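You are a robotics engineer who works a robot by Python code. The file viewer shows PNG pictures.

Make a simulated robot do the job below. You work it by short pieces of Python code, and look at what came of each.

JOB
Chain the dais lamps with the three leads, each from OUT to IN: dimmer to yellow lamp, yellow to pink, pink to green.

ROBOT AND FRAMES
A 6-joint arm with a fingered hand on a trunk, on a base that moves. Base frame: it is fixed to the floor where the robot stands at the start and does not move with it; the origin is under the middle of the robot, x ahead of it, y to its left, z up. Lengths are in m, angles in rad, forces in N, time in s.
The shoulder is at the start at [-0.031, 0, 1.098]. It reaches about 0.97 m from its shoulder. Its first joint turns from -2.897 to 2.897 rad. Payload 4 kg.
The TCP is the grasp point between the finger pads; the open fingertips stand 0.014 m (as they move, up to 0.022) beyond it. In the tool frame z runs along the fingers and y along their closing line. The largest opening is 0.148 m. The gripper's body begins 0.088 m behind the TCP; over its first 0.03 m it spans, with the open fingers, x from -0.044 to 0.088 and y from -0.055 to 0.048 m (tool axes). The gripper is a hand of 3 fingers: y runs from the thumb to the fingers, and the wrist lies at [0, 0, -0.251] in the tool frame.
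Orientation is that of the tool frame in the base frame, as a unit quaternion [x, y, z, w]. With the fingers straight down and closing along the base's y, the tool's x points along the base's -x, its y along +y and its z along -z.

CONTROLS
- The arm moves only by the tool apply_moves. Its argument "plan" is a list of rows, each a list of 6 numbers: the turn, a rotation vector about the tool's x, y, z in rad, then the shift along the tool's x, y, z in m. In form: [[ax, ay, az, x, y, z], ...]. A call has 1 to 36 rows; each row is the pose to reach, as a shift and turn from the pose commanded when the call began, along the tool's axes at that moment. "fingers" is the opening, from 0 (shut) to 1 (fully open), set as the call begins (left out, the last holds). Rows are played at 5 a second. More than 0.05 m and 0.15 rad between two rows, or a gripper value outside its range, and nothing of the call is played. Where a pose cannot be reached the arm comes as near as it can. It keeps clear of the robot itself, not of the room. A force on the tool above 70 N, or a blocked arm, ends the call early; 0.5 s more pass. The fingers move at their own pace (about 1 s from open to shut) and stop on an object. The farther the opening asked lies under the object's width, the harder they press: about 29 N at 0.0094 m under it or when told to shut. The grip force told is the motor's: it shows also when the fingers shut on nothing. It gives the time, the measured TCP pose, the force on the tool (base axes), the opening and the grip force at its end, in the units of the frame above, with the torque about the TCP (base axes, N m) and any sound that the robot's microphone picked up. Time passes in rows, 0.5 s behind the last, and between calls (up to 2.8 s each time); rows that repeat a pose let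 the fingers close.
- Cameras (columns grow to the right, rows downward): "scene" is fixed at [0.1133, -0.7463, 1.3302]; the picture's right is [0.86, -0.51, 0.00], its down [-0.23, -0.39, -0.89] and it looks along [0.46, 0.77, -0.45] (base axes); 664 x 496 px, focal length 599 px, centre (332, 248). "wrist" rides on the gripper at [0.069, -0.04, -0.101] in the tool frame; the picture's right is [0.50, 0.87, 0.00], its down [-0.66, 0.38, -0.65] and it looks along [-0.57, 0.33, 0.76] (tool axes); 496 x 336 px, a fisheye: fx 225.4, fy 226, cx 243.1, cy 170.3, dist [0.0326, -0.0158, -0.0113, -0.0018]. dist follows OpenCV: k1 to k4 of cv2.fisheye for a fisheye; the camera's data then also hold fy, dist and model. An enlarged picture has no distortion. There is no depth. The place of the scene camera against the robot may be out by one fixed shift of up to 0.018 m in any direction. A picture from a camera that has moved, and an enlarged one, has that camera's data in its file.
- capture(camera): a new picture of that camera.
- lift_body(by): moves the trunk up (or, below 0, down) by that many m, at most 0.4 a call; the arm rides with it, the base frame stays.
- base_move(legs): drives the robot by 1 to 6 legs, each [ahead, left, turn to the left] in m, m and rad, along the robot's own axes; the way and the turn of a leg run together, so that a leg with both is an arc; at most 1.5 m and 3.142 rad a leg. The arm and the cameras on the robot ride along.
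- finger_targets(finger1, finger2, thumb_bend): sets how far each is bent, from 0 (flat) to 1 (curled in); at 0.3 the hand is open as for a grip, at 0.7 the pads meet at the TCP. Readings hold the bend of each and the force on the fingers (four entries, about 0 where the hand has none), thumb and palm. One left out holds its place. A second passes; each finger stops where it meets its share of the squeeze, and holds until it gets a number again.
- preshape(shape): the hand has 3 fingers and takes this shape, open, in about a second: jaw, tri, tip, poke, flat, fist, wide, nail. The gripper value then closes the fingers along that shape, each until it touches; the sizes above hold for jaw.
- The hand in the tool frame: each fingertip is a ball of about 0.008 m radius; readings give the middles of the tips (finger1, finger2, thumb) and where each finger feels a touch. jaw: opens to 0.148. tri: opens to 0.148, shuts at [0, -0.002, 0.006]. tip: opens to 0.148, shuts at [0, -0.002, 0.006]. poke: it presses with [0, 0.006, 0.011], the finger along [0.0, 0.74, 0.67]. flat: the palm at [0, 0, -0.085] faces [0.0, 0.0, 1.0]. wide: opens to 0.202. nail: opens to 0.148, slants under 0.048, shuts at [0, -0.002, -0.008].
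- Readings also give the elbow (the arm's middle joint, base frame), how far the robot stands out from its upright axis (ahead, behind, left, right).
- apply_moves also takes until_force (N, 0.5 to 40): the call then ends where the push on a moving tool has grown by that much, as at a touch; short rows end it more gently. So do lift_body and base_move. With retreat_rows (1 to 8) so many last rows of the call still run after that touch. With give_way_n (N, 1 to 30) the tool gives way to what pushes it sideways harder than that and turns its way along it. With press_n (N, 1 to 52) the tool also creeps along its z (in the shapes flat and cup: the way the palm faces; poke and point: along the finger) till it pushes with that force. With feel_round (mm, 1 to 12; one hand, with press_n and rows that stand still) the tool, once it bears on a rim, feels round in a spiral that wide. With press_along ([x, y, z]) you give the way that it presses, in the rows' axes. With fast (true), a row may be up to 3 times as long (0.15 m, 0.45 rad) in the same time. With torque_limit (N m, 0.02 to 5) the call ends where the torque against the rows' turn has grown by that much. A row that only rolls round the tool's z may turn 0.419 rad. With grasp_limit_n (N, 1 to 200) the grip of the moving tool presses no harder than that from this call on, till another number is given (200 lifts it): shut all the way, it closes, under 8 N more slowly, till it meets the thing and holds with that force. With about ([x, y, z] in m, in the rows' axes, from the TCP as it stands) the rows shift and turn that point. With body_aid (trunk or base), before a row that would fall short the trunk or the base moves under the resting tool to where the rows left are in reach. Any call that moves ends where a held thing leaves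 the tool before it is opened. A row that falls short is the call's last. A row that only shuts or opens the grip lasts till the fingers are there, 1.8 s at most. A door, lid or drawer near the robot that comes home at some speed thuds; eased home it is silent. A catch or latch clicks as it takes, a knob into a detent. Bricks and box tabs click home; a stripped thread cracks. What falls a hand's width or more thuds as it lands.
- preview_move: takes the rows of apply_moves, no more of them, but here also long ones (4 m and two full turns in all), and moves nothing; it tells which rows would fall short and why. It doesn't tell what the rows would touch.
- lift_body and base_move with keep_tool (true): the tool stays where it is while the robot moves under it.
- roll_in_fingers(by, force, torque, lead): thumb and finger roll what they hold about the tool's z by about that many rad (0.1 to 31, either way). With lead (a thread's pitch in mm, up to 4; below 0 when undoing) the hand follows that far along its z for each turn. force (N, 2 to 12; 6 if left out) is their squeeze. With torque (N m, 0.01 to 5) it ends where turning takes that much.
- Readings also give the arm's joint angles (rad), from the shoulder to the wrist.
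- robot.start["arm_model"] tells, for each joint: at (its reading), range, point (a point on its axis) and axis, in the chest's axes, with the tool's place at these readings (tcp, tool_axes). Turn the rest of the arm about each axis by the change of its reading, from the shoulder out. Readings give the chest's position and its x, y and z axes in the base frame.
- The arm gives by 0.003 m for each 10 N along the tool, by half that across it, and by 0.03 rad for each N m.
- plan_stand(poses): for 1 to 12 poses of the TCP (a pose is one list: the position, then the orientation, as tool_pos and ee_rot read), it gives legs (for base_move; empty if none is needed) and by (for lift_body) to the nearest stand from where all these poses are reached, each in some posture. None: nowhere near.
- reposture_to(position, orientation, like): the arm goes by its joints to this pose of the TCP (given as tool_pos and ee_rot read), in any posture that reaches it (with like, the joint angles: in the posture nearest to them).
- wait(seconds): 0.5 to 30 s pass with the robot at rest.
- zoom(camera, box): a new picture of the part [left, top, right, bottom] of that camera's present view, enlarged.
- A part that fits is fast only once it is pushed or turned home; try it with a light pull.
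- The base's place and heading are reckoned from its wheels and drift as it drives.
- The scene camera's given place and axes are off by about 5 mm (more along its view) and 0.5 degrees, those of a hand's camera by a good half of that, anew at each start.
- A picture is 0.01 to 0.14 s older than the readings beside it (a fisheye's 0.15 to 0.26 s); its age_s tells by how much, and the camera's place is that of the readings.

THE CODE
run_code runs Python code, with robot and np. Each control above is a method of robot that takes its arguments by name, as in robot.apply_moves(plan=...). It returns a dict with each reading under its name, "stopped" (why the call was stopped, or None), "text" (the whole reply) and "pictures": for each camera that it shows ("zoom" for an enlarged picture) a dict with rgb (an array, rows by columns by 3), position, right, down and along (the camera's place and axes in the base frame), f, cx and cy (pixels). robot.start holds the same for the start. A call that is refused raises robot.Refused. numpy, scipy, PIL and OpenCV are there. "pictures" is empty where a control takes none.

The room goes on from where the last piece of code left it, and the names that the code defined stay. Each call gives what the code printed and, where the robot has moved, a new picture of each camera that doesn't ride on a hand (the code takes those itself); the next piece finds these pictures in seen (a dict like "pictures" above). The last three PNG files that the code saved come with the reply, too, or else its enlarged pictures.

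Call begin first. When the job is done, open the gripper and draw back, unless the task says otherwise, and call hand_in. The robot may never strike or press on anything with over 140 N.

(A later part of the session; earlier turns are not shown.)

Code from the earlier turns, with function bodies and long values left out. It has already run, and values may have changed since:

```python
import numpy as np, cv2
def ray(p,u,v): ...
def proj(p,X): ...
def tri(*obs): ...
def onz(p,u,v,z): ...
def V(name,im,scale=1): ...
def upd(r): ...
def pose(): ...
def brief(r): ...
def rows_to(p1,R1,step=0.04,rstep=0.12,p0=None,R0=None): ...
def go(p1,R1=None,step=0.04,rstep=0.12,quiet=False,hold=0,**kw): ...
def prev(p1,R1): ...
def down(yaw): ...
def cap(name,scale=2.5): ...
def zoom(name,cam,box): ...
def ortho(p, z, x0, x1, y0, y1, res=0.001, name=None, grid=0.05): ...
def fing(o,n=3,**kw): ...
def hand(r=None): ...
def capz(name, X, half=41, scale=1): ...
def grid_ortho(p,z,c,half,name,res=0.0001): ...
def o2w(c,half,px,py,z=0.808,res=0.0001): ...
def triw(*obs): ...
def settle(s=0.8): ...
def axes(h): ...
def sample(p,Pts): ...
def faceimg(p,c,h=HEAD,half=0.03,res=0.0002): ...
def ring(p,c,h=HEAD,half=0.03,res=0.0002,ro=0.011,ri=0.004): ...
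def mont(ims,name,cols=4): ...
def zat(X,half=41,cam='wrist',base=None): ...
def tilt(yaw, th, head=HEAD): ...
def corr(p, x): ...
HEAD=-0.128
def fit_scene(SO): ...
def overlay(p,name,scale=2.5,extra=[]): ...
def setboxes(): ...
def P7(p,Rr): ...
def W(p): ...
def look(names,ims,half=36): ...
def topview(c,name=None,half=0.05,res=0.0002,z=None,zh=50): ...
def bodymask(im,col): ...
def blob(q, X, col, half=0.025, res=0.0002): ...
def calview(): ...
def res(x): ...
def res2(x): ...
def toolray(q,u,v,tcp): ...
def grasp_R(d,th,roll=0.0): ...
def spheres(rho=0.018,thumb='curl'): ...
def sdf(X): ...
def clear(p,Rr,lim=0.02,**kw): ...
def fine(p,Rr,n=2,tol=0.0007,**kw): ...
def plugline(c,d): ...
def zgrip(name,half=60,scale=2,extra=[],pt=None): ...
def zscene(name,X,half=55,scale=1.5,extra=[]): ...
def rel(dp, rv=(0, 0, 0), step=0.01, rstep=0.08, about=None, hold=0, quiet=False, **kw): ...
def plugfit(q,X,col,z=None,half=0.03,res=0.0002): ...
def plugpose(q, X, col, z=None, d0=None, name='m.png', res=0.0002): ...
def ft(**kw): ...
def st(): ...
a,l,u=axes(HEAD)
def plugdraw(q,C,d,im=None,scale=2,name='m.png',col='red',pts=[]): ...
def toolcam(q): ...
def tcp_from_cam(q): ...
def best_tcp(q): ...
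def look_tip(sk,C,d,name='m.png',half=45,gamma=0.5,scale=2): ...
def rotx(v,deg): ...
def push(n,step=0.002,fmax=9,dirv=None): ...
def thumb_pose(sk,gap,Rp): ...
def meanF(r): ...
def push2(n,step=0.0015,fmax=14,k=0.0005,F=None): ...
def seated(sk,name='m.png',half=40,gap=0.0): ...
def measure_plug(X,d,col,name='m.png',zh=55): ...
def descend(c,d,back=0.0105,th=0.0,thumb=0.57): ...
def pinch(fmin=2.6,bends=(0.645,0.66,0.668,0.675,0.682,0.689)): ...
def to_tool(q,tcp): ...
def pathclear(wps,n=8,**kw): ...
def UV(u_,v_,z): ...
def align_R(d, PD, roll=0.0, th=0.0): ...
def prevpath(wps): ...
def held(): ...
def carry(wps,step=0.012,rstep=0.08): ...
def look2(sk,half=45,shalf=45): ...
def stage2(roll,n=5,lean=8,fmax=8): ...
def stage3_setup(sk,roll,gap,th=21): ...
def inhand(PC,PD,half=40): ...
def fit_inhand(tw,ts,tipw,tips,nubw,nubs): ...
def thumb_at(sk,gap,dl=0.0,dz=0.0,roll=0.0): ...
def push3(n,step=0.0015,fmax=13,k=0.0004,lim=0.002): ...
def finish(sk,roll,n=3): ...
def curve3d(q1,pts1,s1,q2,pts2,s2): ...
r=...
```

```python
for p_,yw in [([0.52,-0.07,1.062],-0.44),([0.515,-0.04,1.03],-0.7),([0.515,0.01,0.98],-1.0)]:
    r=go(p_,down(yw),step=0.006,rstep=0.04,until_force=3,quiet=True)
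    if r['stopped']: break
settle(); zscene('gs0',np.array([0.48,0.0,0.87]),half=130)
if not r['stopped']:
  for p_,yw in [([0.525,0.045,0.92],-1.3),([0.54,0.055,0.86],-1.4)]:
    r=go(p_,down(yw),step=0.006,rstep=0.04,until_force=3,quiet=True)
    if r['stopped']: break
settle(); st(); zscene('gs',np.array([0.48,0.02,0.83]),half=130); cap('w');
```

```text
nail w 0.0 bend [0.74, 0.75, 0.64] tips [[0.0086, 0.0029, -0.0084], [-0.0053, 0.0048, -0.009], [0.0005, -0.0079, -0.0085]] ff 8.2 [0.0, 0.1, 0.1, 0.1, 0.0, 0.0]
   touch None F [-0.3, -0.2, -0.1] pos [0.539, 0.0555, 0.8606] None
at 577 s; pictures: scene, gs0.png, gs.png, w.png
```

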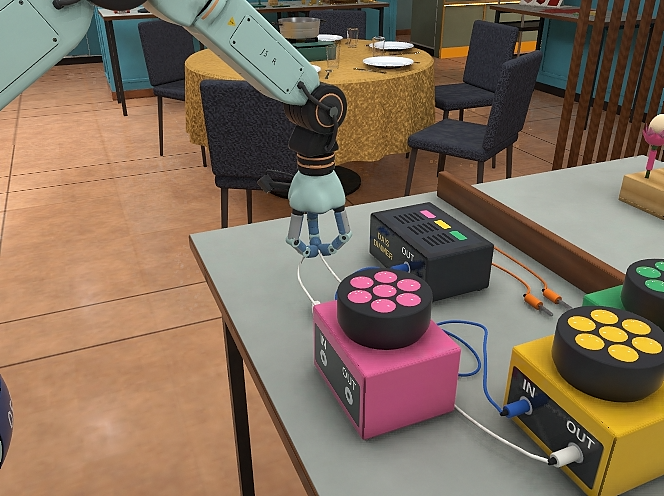

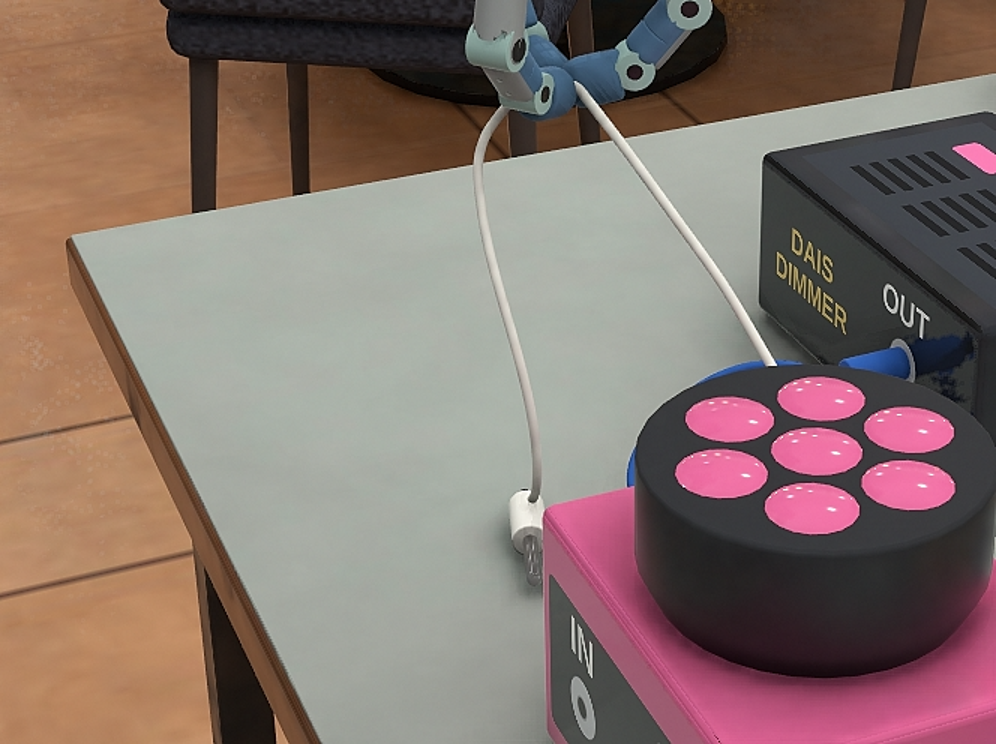

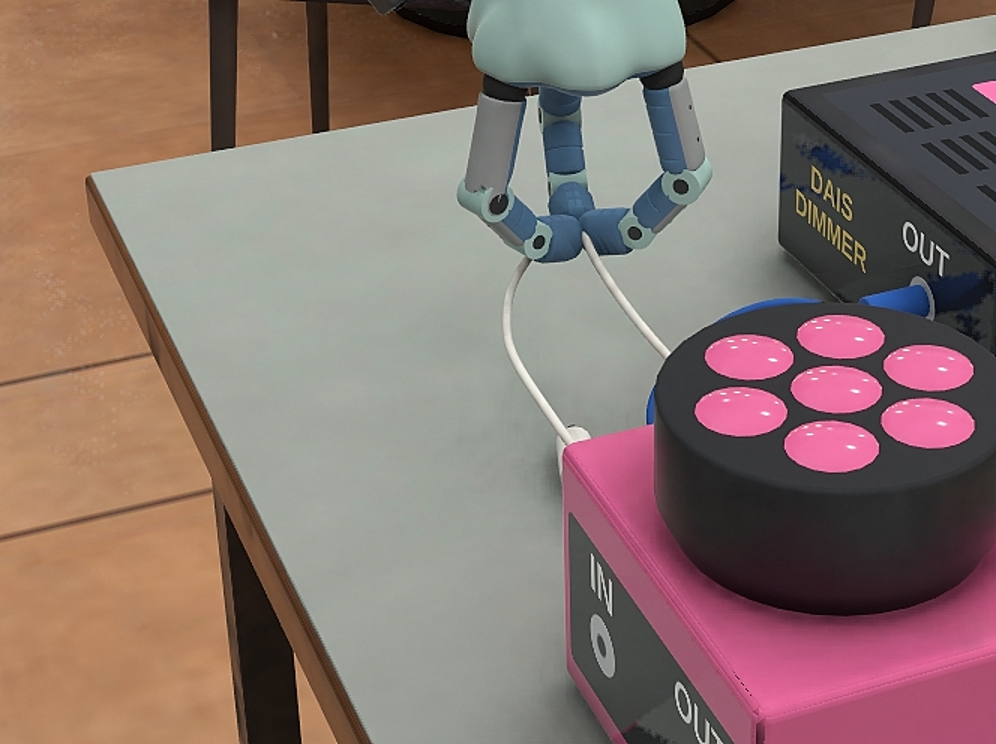

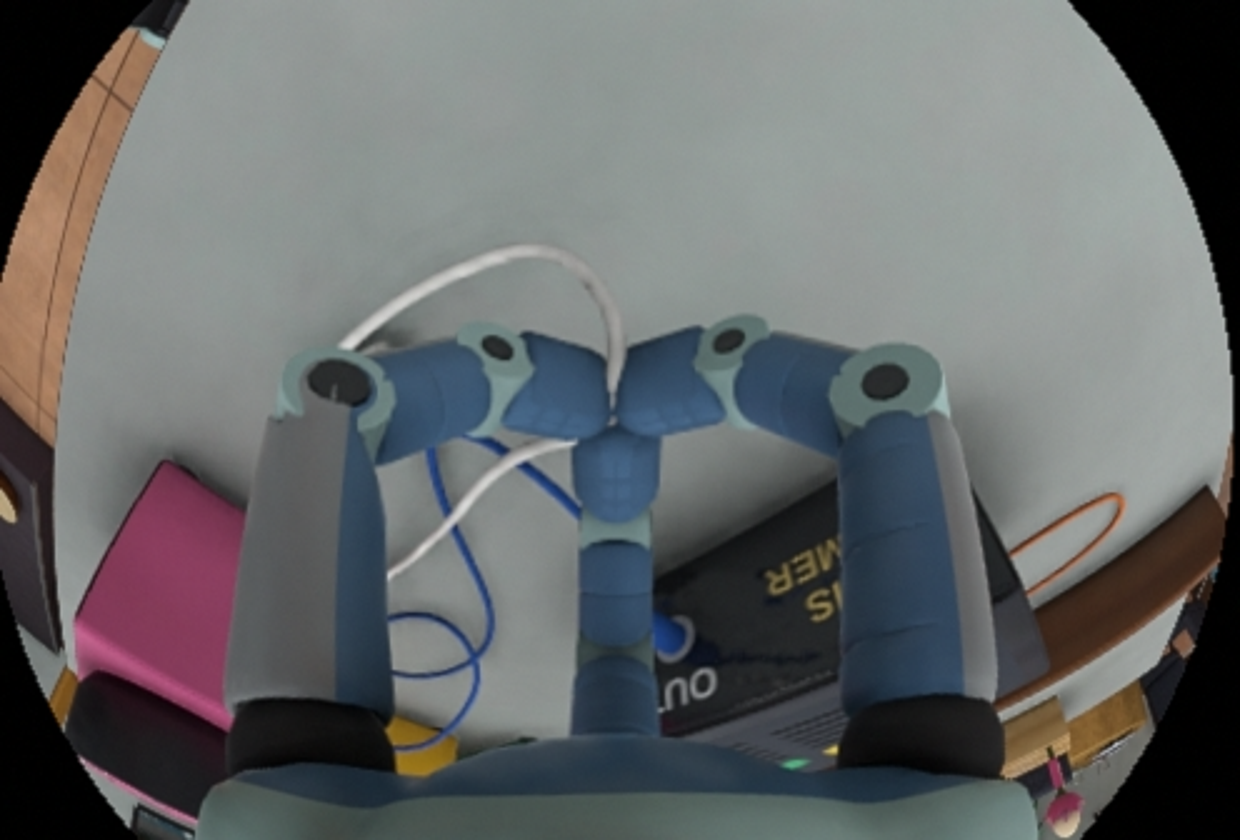

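```python
import inspect
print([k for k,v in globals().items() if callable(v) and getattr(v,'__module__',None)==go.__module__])
settle()
print(pose())
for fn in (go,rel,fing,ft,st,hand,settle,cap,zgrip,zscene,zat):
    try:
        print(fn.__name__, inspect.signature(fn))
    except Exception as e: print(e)
```

```text
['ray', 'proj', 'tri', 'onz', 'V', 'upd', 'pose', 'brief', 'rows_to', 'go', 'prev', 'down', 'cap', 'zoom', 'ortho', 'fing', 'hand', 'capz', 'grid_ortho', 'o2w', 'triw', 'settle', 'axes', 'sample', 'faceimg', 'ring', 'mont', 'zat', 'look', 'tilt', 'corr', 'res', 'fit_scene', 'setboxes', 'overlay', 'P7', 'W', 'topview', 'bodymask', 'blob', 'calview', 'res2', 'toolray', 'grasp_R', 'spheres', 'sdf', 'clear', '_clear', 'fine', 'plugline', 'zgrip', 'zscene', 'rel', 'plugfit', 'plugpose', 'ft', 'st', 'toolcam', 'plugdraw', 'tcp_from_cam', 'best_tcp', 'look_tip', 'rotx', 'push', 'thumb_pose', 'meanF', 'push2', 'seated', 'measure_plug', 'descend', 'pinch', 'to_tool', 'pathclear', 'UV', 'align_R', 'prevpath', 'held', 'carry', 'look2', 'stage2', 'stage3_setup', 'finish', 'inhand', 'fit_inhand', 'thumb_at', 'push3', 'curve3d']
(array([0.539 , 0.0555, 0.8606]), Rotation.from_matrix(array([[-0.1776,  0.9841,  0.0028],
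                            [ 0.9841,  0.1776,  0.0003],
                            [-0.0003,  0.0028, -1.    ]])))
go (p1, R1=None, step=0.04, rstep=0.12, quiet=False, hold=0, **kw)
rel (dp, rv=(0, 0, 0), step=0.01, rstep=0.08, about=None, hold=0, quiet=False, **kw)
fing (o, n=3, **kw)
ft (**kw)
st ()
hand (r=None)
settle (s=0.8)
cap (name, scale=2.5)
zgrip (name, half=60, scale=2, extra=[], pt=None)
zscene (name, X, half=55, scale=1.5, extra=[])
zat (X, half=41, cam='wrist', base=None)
at 578 s; pictures: scene
```

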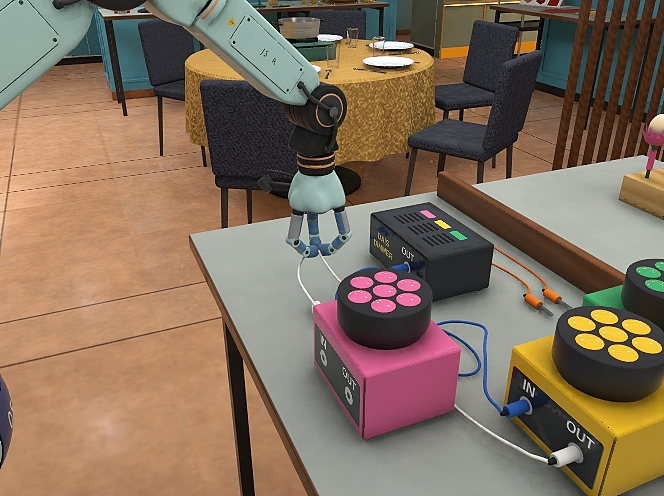

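```python
cap('w0')
```

```text
at 578 s; pictures: w0.png
```

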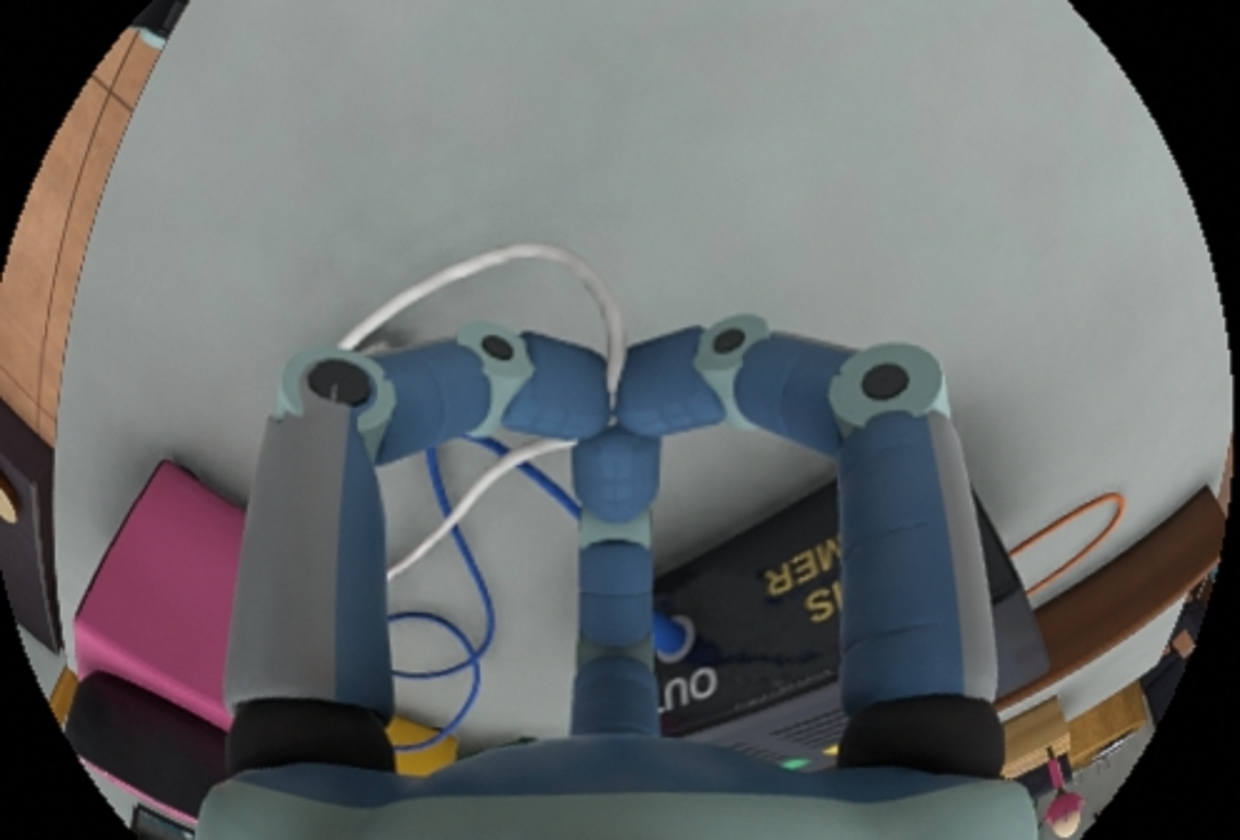

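```python
a,l,u=axes(HEAD)
r=rel([0.005,0.012,-0.04],step=0.005,until_force=3); settle(); st()
cap('w0')
zscene('s0',np.array([0.50,0.0,0.81]),half=70)
```

```text
t 580.4 pos [0.5442, 0.0667, 0.8185] q [0.641, 0.767, 0.001, 0.001] F [-0.6, 0.3, 0.4] T [0.01, 0.04, 0.0] w 0.0 ff 7.4 stop None
nail w 0.0 bend [0.74, 0.75, 0.64] tips [[0.0086, 0.0029, -0.0084], [-0.0053, 0.0048, -0.009], [0.0005, -0.0079, -0.0085]] ff 7.8 [0.1, 0.0, 0.1, 0.0, 0.0, 0.0]
   touch None F [0.2, -1.1, 0.3] pos [0.5442, 0.0668, 0.8187] None
at 581 s; pictures: scene, w0.png, s0.png
```

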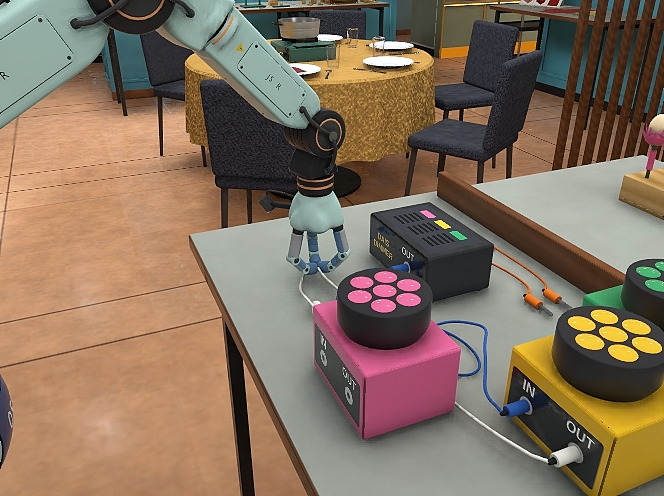

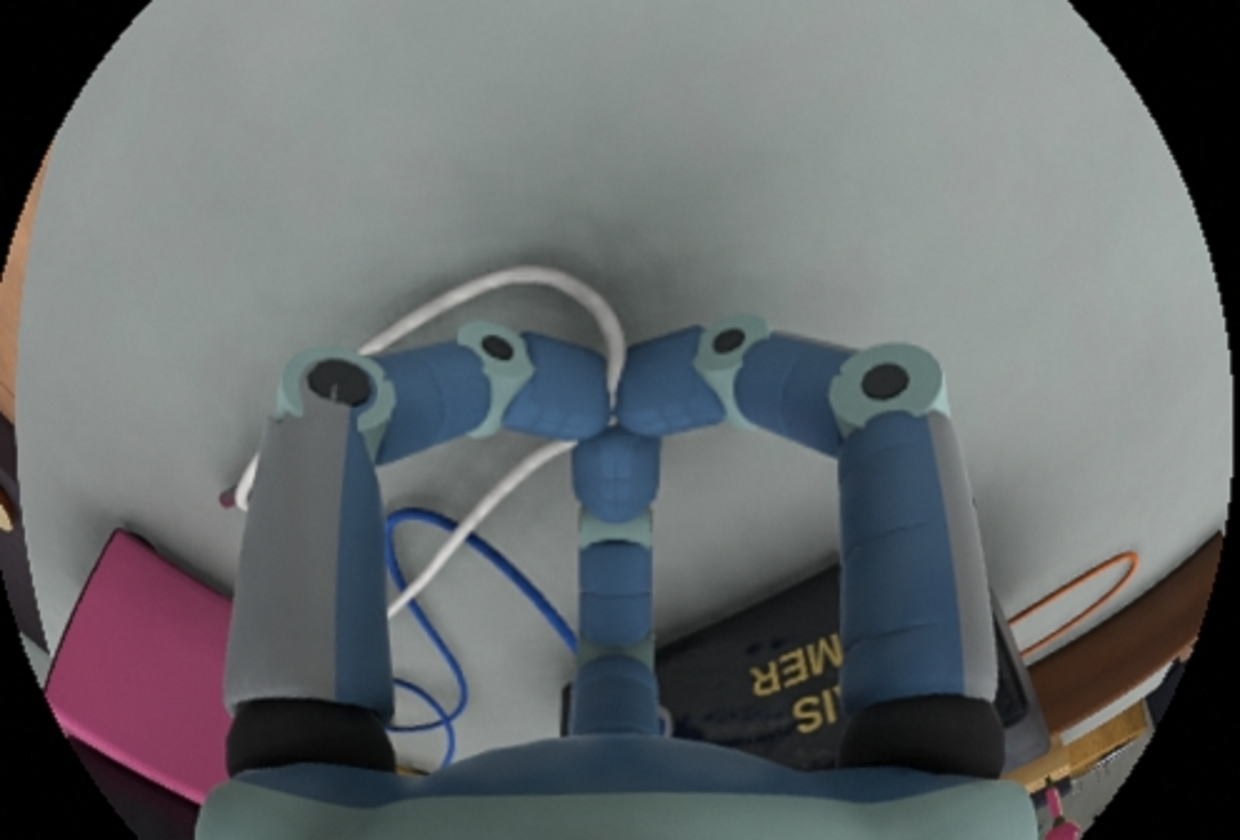

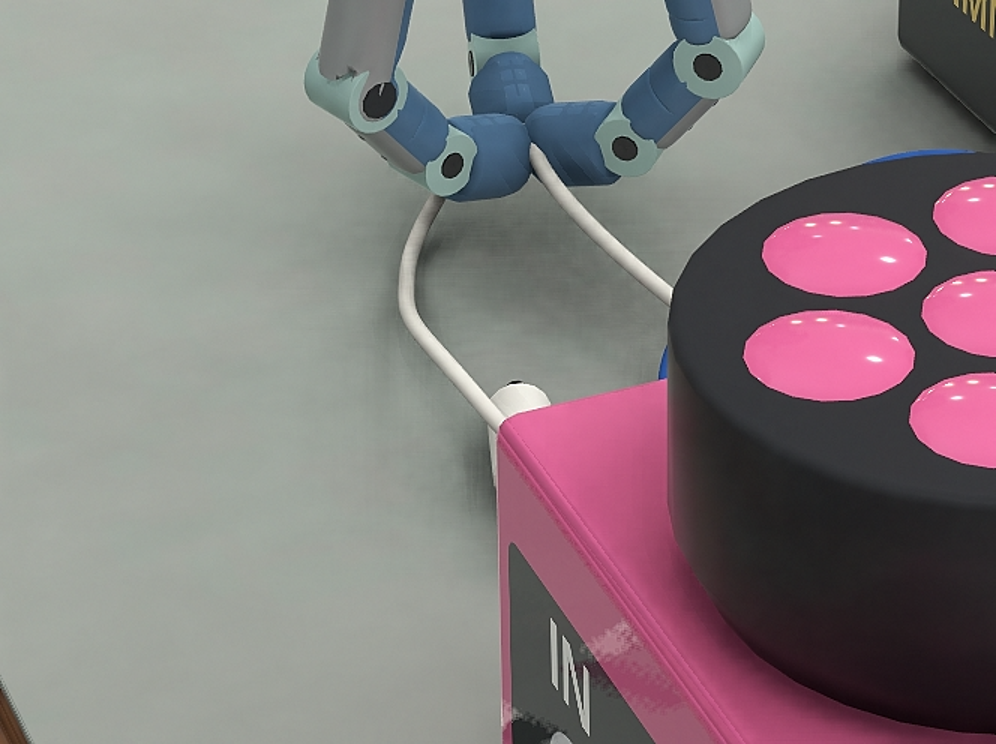

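```python
fing(0.25,n=5); settle(); st()
r=rel([-0.01,-0.01,0.06],step=0.006); settle(); st()
upd(robot.preshape(shape='jaw'))
r=go([0.49,-0.01,0.90],down(-1.9),step=0.02); settle()
q=cap('w0')
qq=W(robot.capture(camera='wrist')['pictures']['wrist'])
ortho(qq,0.805,0.38,0.66,-0.18,0.14,res=0.0004,name='o.png')
```

```text
nail w 0.0375 bend [0.64, 0.65, 0.53] tips [[0.0241, 0.0127, -0.0082], [-0.0226, 0.014, -0.0078], [0.0, -0.0269, -0.0079]] ff 0.0 [0.1, 0.1, 0.0, 0.0, 0.1, 0.0]
   touch None F [-0.1, -0.4, -0.4] pos [0.5442, 0.0668, 0.8187] None
t 586.4 pos [0.5339, 0.0569, 0.8794] q [0.641, 0.767, 0.001, 0.001] F [-0.7, 0.0, 0.4] T [0.0, 0.01, 0.05] w 0.0375 ff 0.1 stop None
nail w 0.0375 bend [0.64, 0.65, 0.53] tips [[0.0241, 0.0127, -0.0082], [-0.0226, 0.014, -0.0078], [0.0, -0.0269, -0.0079]] ff 0.1 [0.0, 0.1, 0.0, 0.0, 0.0, 0.0]
   touch None F [-0.3, 0.4, -0.6] pos [0.5341, 0.057, 0.8791] None
t 589.7 pos [0.4904, -0.0089, 0.8985] q [0.815, 0.58, 0.002, 0.001] F [0.3, 0.5, 0.8] T [0.02, 0.03, 0.01] w 0.1475 ff 0.0 stop None
at 591 s; pictures: scene, w0.png, o.png
```

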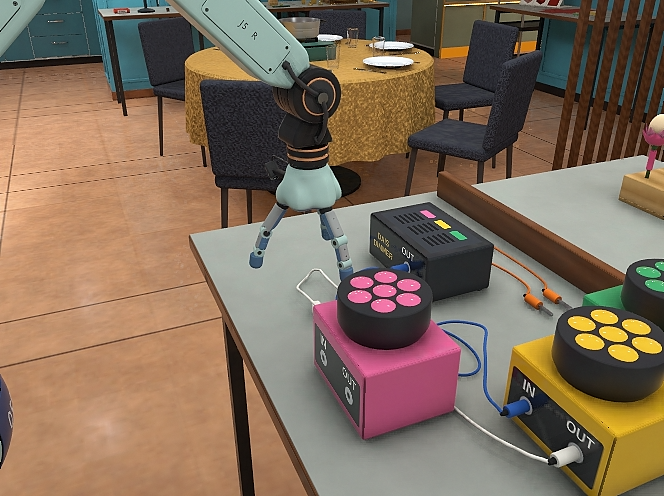

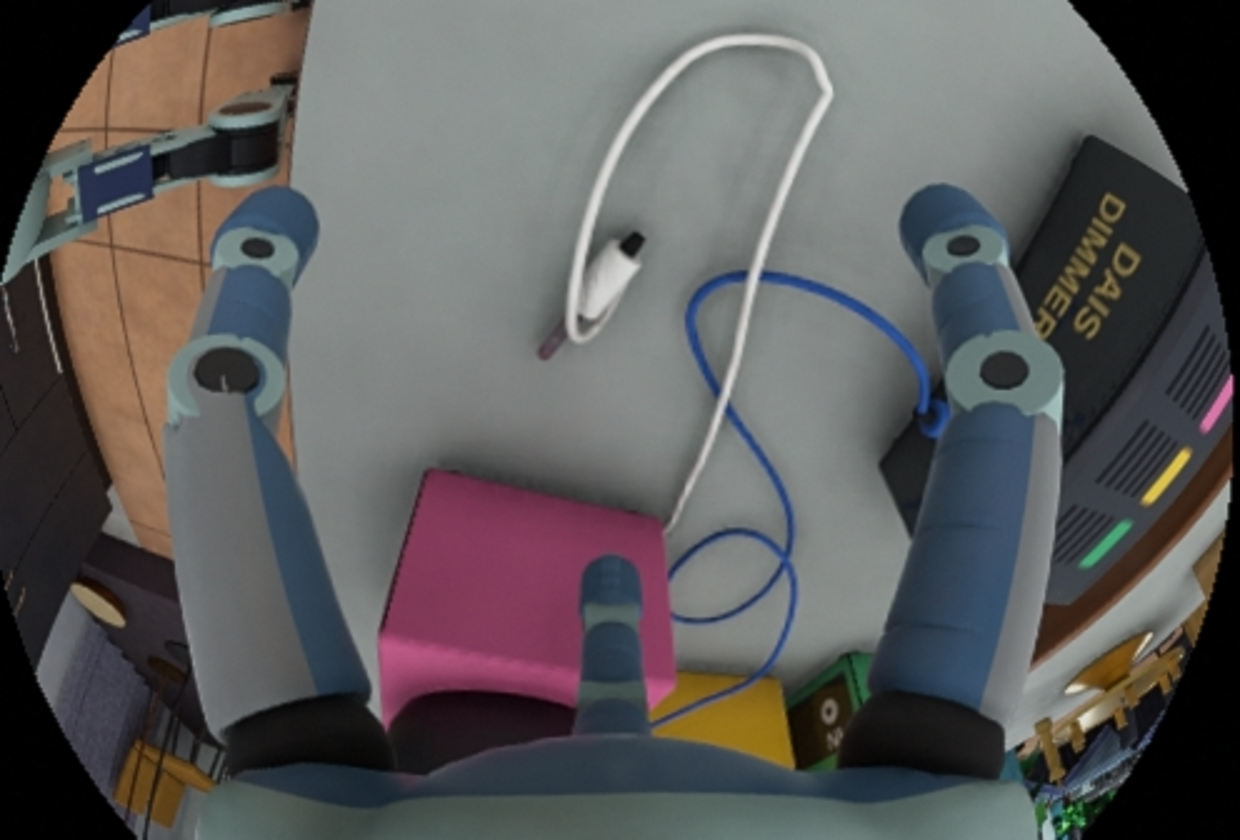

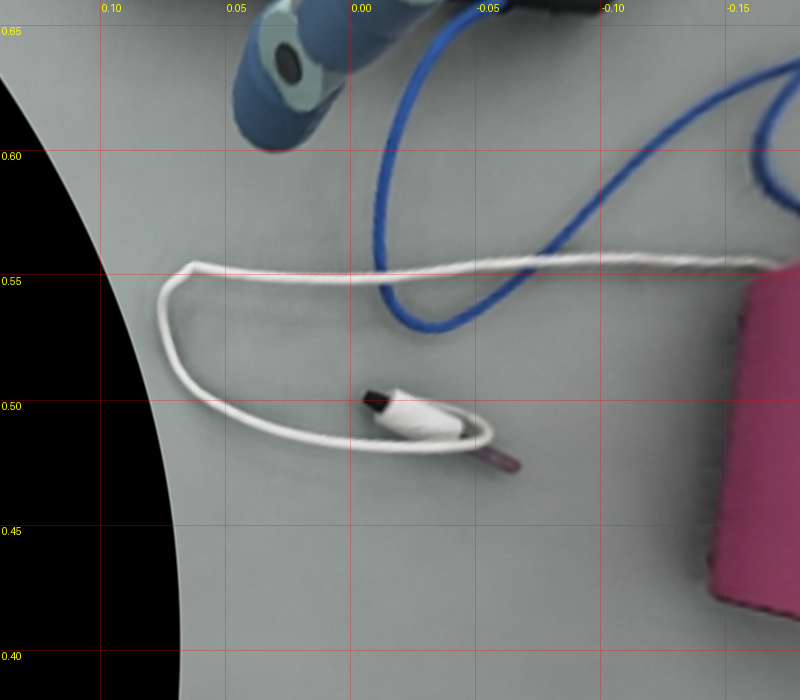

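```python
fing(0.7); settle()
Xp=np.array([0.493,-0.03,0.808])
qa=zgrip('za',half=55,scale=2,pt=Xp)
r=go([0.515,-0.045,0.885],down(-3.3),step=0.02); settle()
print(clear(*pose(),rho=0.06,thumb=0.06))
qb=zgrip('zb',half=55,scale=2,pt=Xp)
```

```text
t 595.7 pos [0.5141, -0.0453, 0.8854] q [0.997, -0.081, -0.001, -0.001] F [-1.0, -0.5, 0.4] T [-0.04, 0.02, 0.02] w 0.1028 ff 0.0 stop None
{}
at 596 s; pictures: scene, za.png, zb.png
```

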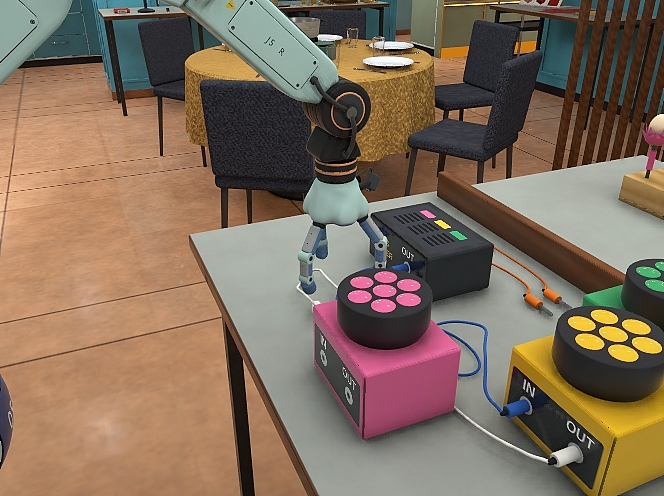

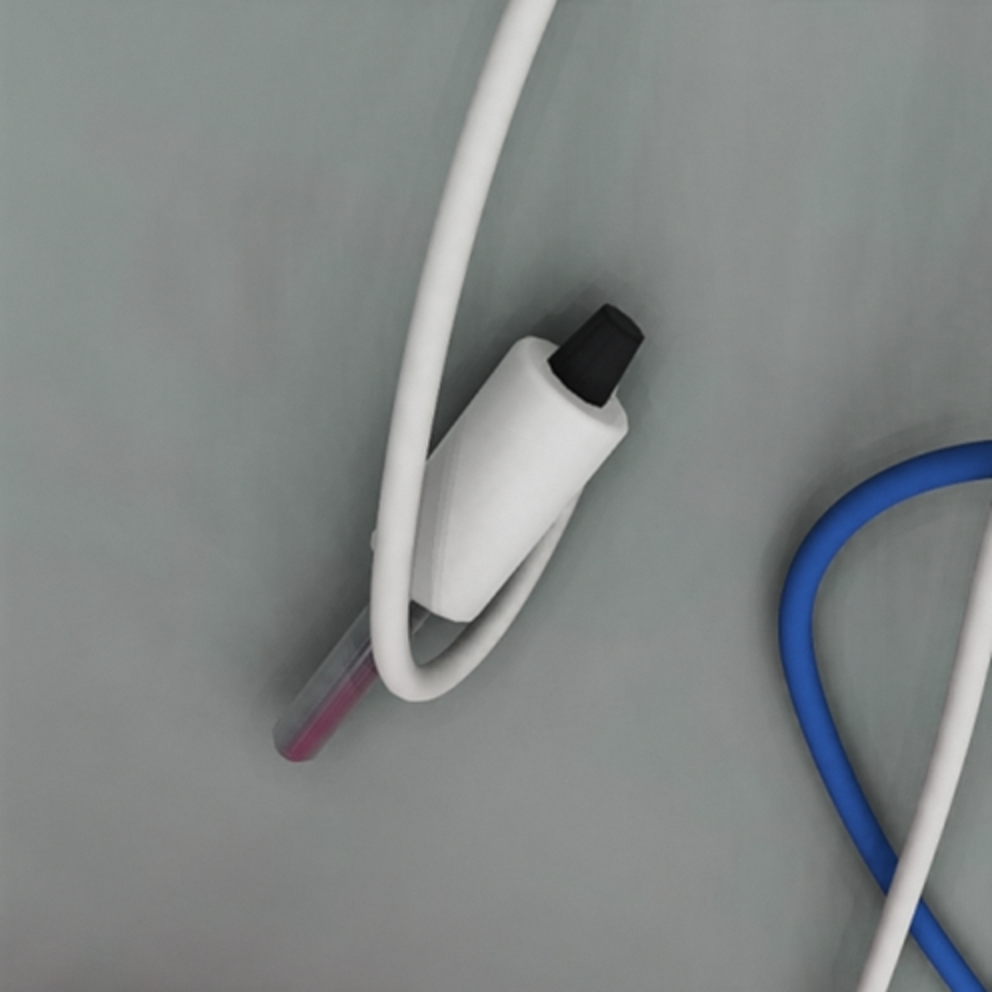

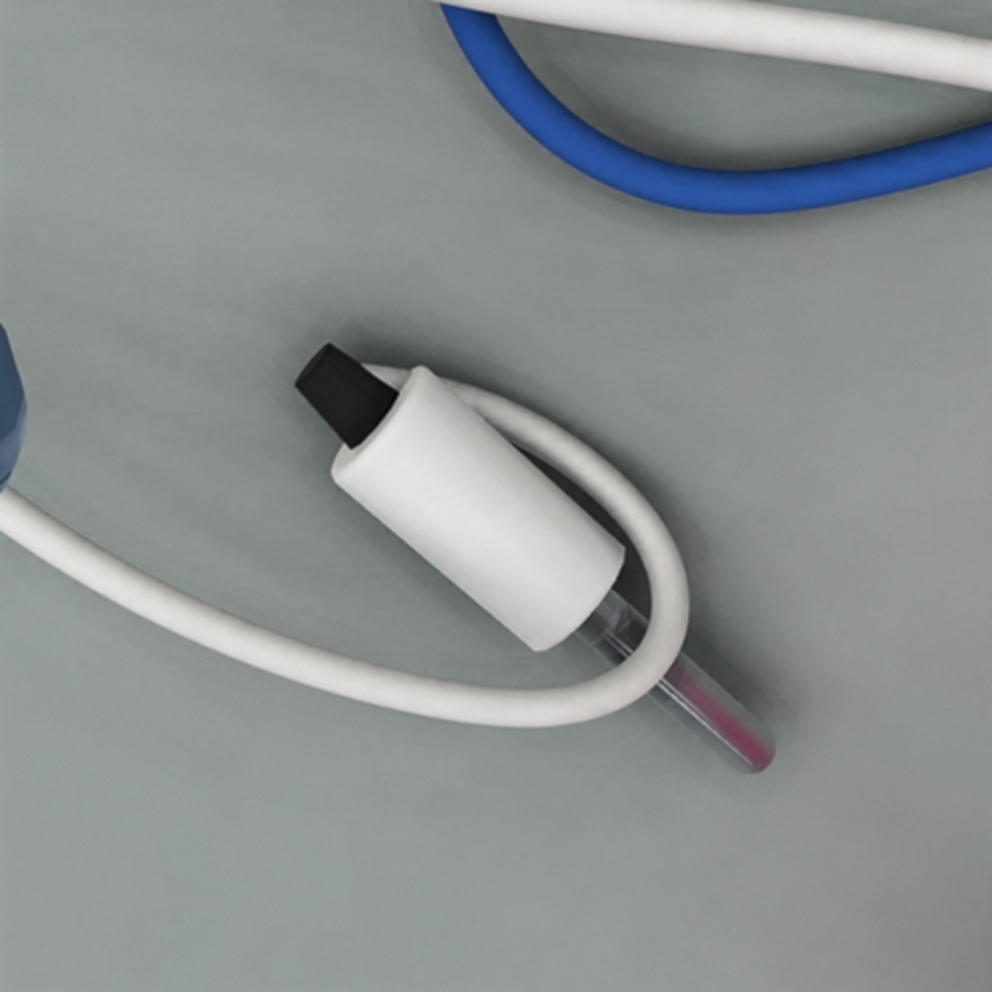

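```python
ptsA=[(530,5),(490,110),(455,230),(425,360),(405,470),(392,580),(395,660),(420,687),(470,655),(520,590),(565,515)]
ptsB=[(0,505),(100,570),(200,625),(300,665),(400,693),(500,707),(580,700),(640,675),(668,615),(660,550),(625,490),(560,440),(480,400),(370,372)]
print(qa['position'],qb['position'])
CU=curve3d(qa,ptsA,2,qb,ptsB,2)
print(tri((qa,292/2,752/2),(qb,765/2,765/2)),tri((qa,625/2,320/2),(qb,312/2,365/2)))
```

```text
[0.4751 0.0678 1.0028] [ 0.5887 -0.018   0.9881]
[0.4842 0.0217 0.8178] u 0.4775 v 0.0834 [0.0032, 0.0032]
[0.4838 0.0163 0.8218] u 0.4778 v 0.0779 [0.0001, 0.0001]
[ 0.4848 -0.0143  0.7658] u 0.4826 v 0.0477 [0.0, 0.0]
[ 0.4815 -0.0054  0.8276] u 0.4783 v 0.0561 [0.0, 0.0]
[ 0.4813 -0.0166  0.8282] u 0.4795 v 0.0450 [0.0, 0.0]
[ 0.4819 -0.0294  0.8272] u 0.4817 v 0.0323 [0.0, 0.0]
[ 0.4839 -0.0419  0.822 ] u 0.4853 v 0.0202 [0.0, 0.0]
[ 0.4869 -0.043   0.8249] u 0.4884 v 0.0195 [0.0, 0.0]
[ 0.4902 -0.0294  0.8395] u 0.4900 v 0.0335 [0.0, 0.0]
[ 0.493  -0.018   0.8456] u 0.4913 v 0.0450 [0.0, 0.0]
[ 0.4952 -0.0085  0.8484] u 0.4922 v 0.0548 [0.0, 0.0]
(array([ 0.4739, -0.0654,  0.8087]), [0.0002, 0.0002]) (array([ 0.5021, -0.0059,  0.8072]), [0.0001, 0.0001])
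at 596 s; pictures: none, as the robot has not moved
```

```python
Rc=down(-3.05)
pc=np.array([0.4855,0.026,0.8185])
go(pc+[0,0,0.05],Rc,step=0.02,quiet=True,grasp_limit_n=8)
ft(finger1=0.6,finger2=0.6,thumb_bend=0.25)
go(pc+[0,0,0.022],Rc,step=0.01,hold=1); settle()
zgrip('g2',half=70)
```

```text
fingers w 0.0786 bend [0.52, 0.52, 0.44] tips [[0.035, 0.0191, 0.0059], [-0.0353, 0.0208, 0.0067], [0.0, -0.0668, 0.0073]] ff 0.1 [0.1, 0.1, 0.0, 0.0, 0.0, 0.0]
   touch None F [0.4, 0.0, 0.7] pos [0.4873, 0.026, 0.8689] None
t 600.3 pos [0.4847, 0.0242, 0.8403] q [0.999, 0.045, 0.001, 0.0] F [0.5, 0.4, -0.2] T [0.01, -0.01, 0.01] w 0.0771 ff 0.1 stop None
at 601 s; pictures: scene, g2.png
```

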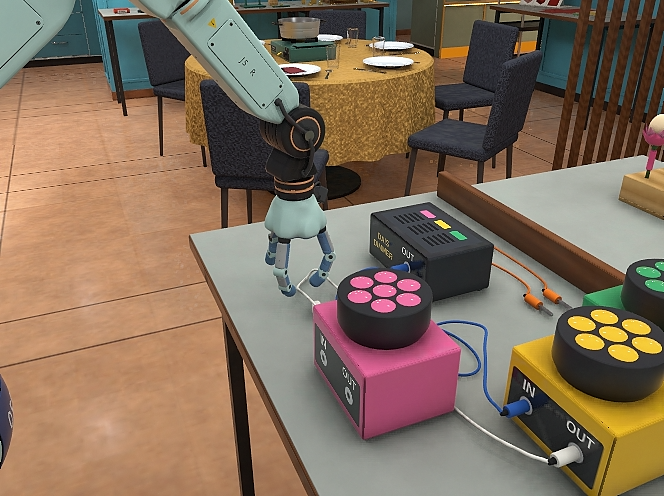

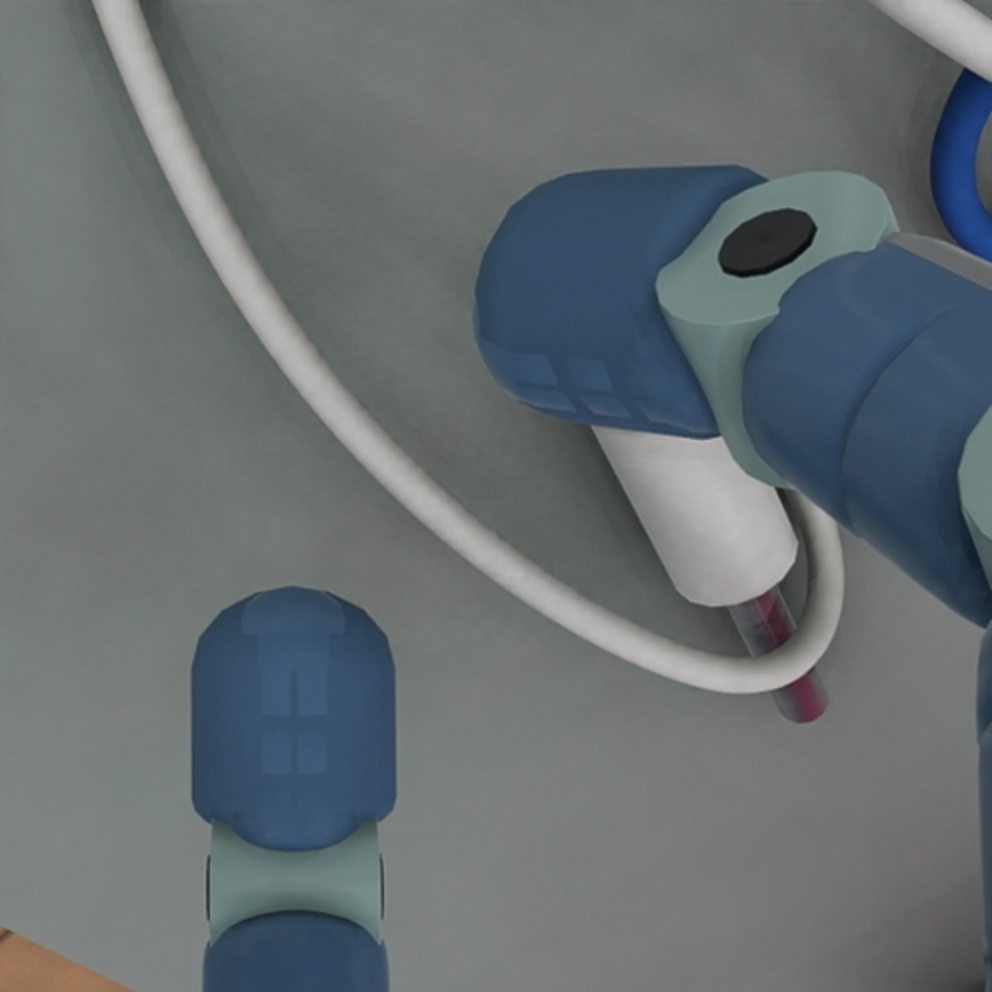

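```python
ft(finger1=0.62,finger2=0.62,thumb_bend=0.3); ft(finger1=0.62,finger2=0.62,thumb_bend=0.3)
r=go(pc,Rc,step=0.003,until_force=2.5); settle(0.6); st()
zgrip('g1',half=70)
ft(finger1=0.66,finger2=0.66); ft(finger1=0.69,finger2=0.69); ft(finger1=0.705,finger2=0.705)
zgrip('g2',half=70)
zscene('gs',pc,half=50)
```

```text
fingers w 0.086 bend [0.62, 0.62, 0.3] tips [[0.02, 0.0105, 0.0061], [-0.0201, 0.0113, 0.0064], [-0.0003, -0.0877, 0.0038]] ff 0.1 [0.1, 0.1, 0.1, 0.0, 0.1, 0.0]
   touch None F [-0.7, -0.3, -1.1] pos [0.4847, 0.0242, 0.8403] None
fingers w 0.0862 bend [0.62, 0.62, 0.3] tips [[0.02, 0.0105, 0.0061], [-0.0201, 0.0113, 0.0064], [-0.0003, -0.0877, 0.0038]] ff 0.0 [0.1, 0.0, 0.0, 0.0, 0.0, 0.0]
   touch None F [0.3, 0.0, -0.4] pos [0.4847, 0.0242, 0.8403] None
t 605.4 pos [0.4857, 0.0279, 0.8189] q [0.999, 0.048, -0.002, -0.001] F [-0.3, -1.1, 0.1] T [-0.02, 0.0, -0.04] w 0.0869 ff 0.1 stop None
fingers w 0.0869 bend [0.62, 0.62, 0.3] tips [[0.02, 0.0105, 0.0061], [-0.0201, 0.0113, 0.0064], [-0.0002, -0.0883, 0.004]] ff 0.1 [0.0, 0.0, 0.1, 0.1, 0.0, 0.1]
   touch None F [-0.1, -0.4, 0.0] pos [0.4857, 0.0281, 0.8189] None
fingers w 0.0824 bend [0.66, 0.66, 0.3] tips [[0.0133, 0.0089, 0.0059], [-0.0135, 0.008, 0.006], [-0.0002, -0.0883, 0.004]] ff 0.0 [0.0, 0.0, 0.1, 0.0, 0.0, 0.1]
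   touch None F [-0.5, -0.1, 0.0] pos [0.4857, 0.0281, 0.819] None
fingers w 0.0791 bend [0.68, 0.69, 0.3] tips [[0.0093, 0.0046, 0.0062], [-0.0095, 0.005, 0.0061], [-0.0002, -0.0883, 0.004]] ff 0.2 [0.0, 0.1, 0.0, 0.1, 0.0, 0.1]
   touch None F [-0.7, -0.8, 0.1] pos [0.4857, 0.0281, 0.819] None
fingers w 0.078 bend [0.69, 0.69, 0.3] tips [[0.008, 0.0038, 0.0071], [-0.0078, 0.004, 0.006], [-0.0002, -0.0883, 0.004]] ff 0.0 [0.0, 0.1, 0.1, 0.0, 0.0, 0.0]
   touch None F [-0.4, 0.3, -0.1] pos [0.4857, 0.0281, 0.819] None
at 609 s; pictures: scene, g1.png, g2.png, gs.png
```

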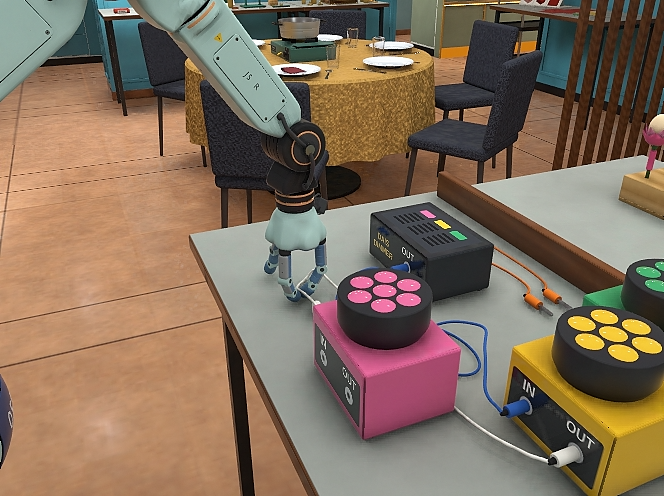

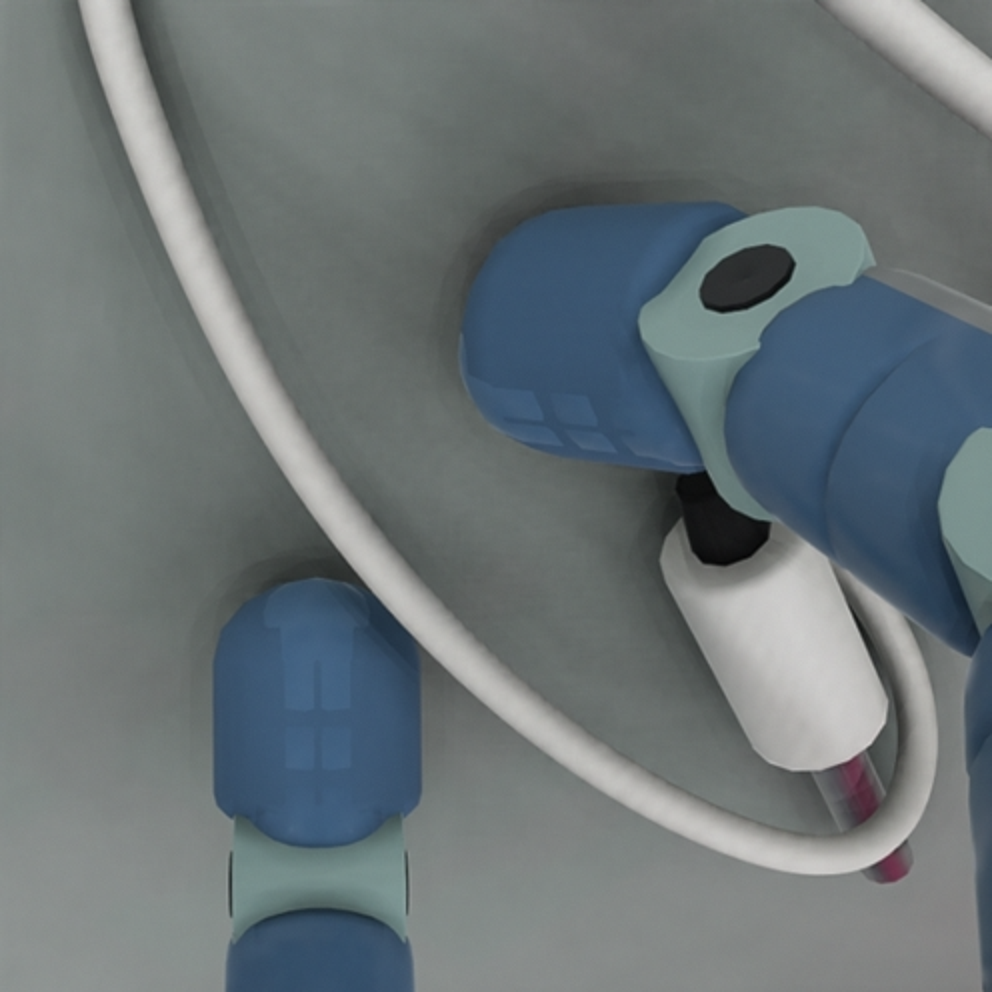

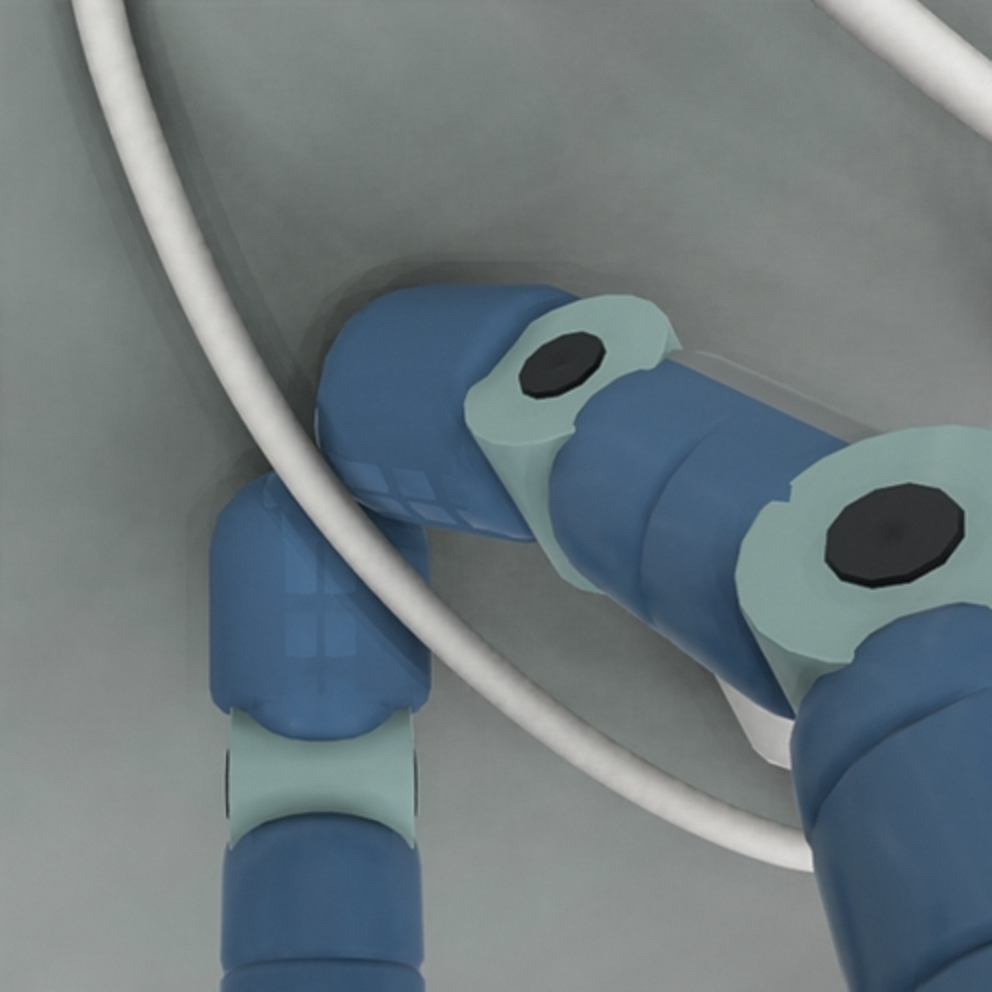

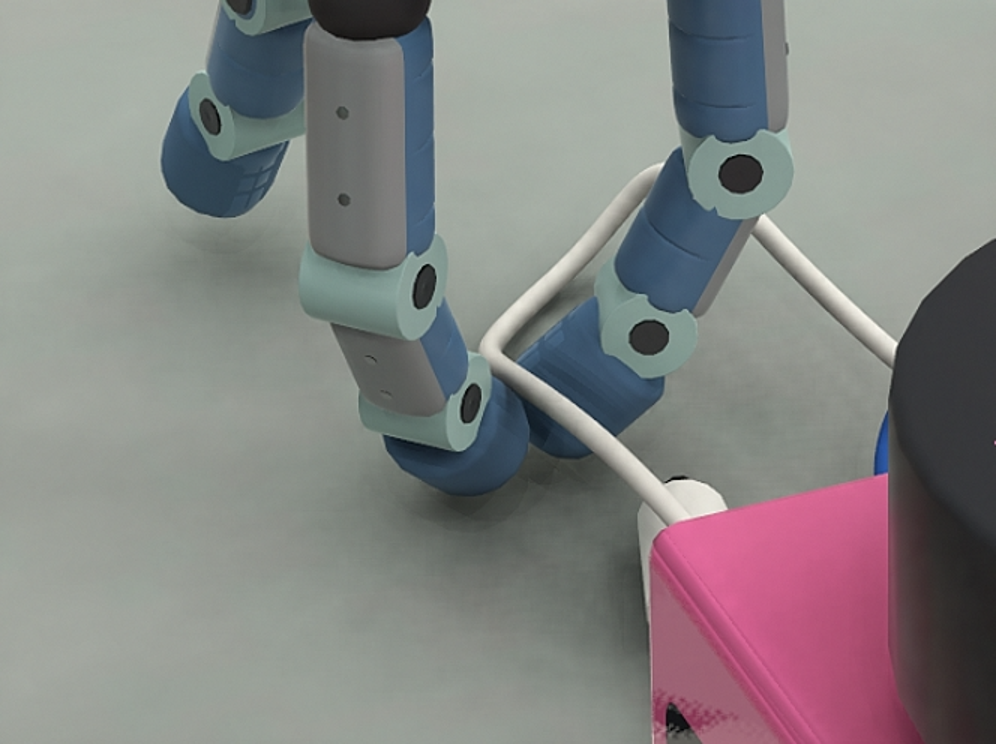

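```python
ft(finger1=0.73,finger2=0.73)
rel([-0.005,0.012,0.04],step=0.005); settle(); st()
cap('w0',2)
zscene('gs',pc+[0,0,0.02],half=60)
```

```text
fingers w 0.0755 bend [0.71, 0.71, 0.3] tips [[0.0065, 0.0023, 0.0035], [-0.0058, 0.0023, 0.0044], [-0.0002, -0.0883, 0.004]] ff 0.1 [0.1, 0.0, 0.1, 0.0, 0.1, 0.0]
   touch None F [-0.1, 0.0, 1.0] pos [0.4857, 0.028, 0.819] None
t 612.3 pos [0.4803, 0.0395, 0.8593] q [0.999, 0.048, -0.002, -0.001] F [0.5, -0.3, -0.4] T [0.01, 0.03, -0.01] w 0.0754 ff 0.0 stop None
fingers w 0.0754 bend [0.71, 0.71, 0.3] tips [[0.0065, 0.0023, 0.0035], [-0.0058, 0.0023, 0.0044], [-0.0002, -0.0883, 0.004]] ff 0.0 [0.0, 0.0, 0.1, 0.1, 0.0, 0.1]
   touch None F [0.6, 0.1, -0.7] pos [0.4803, 0.0396, 0.8595] None
at 613 s; pictures: scene, w0.png, gs.png
```

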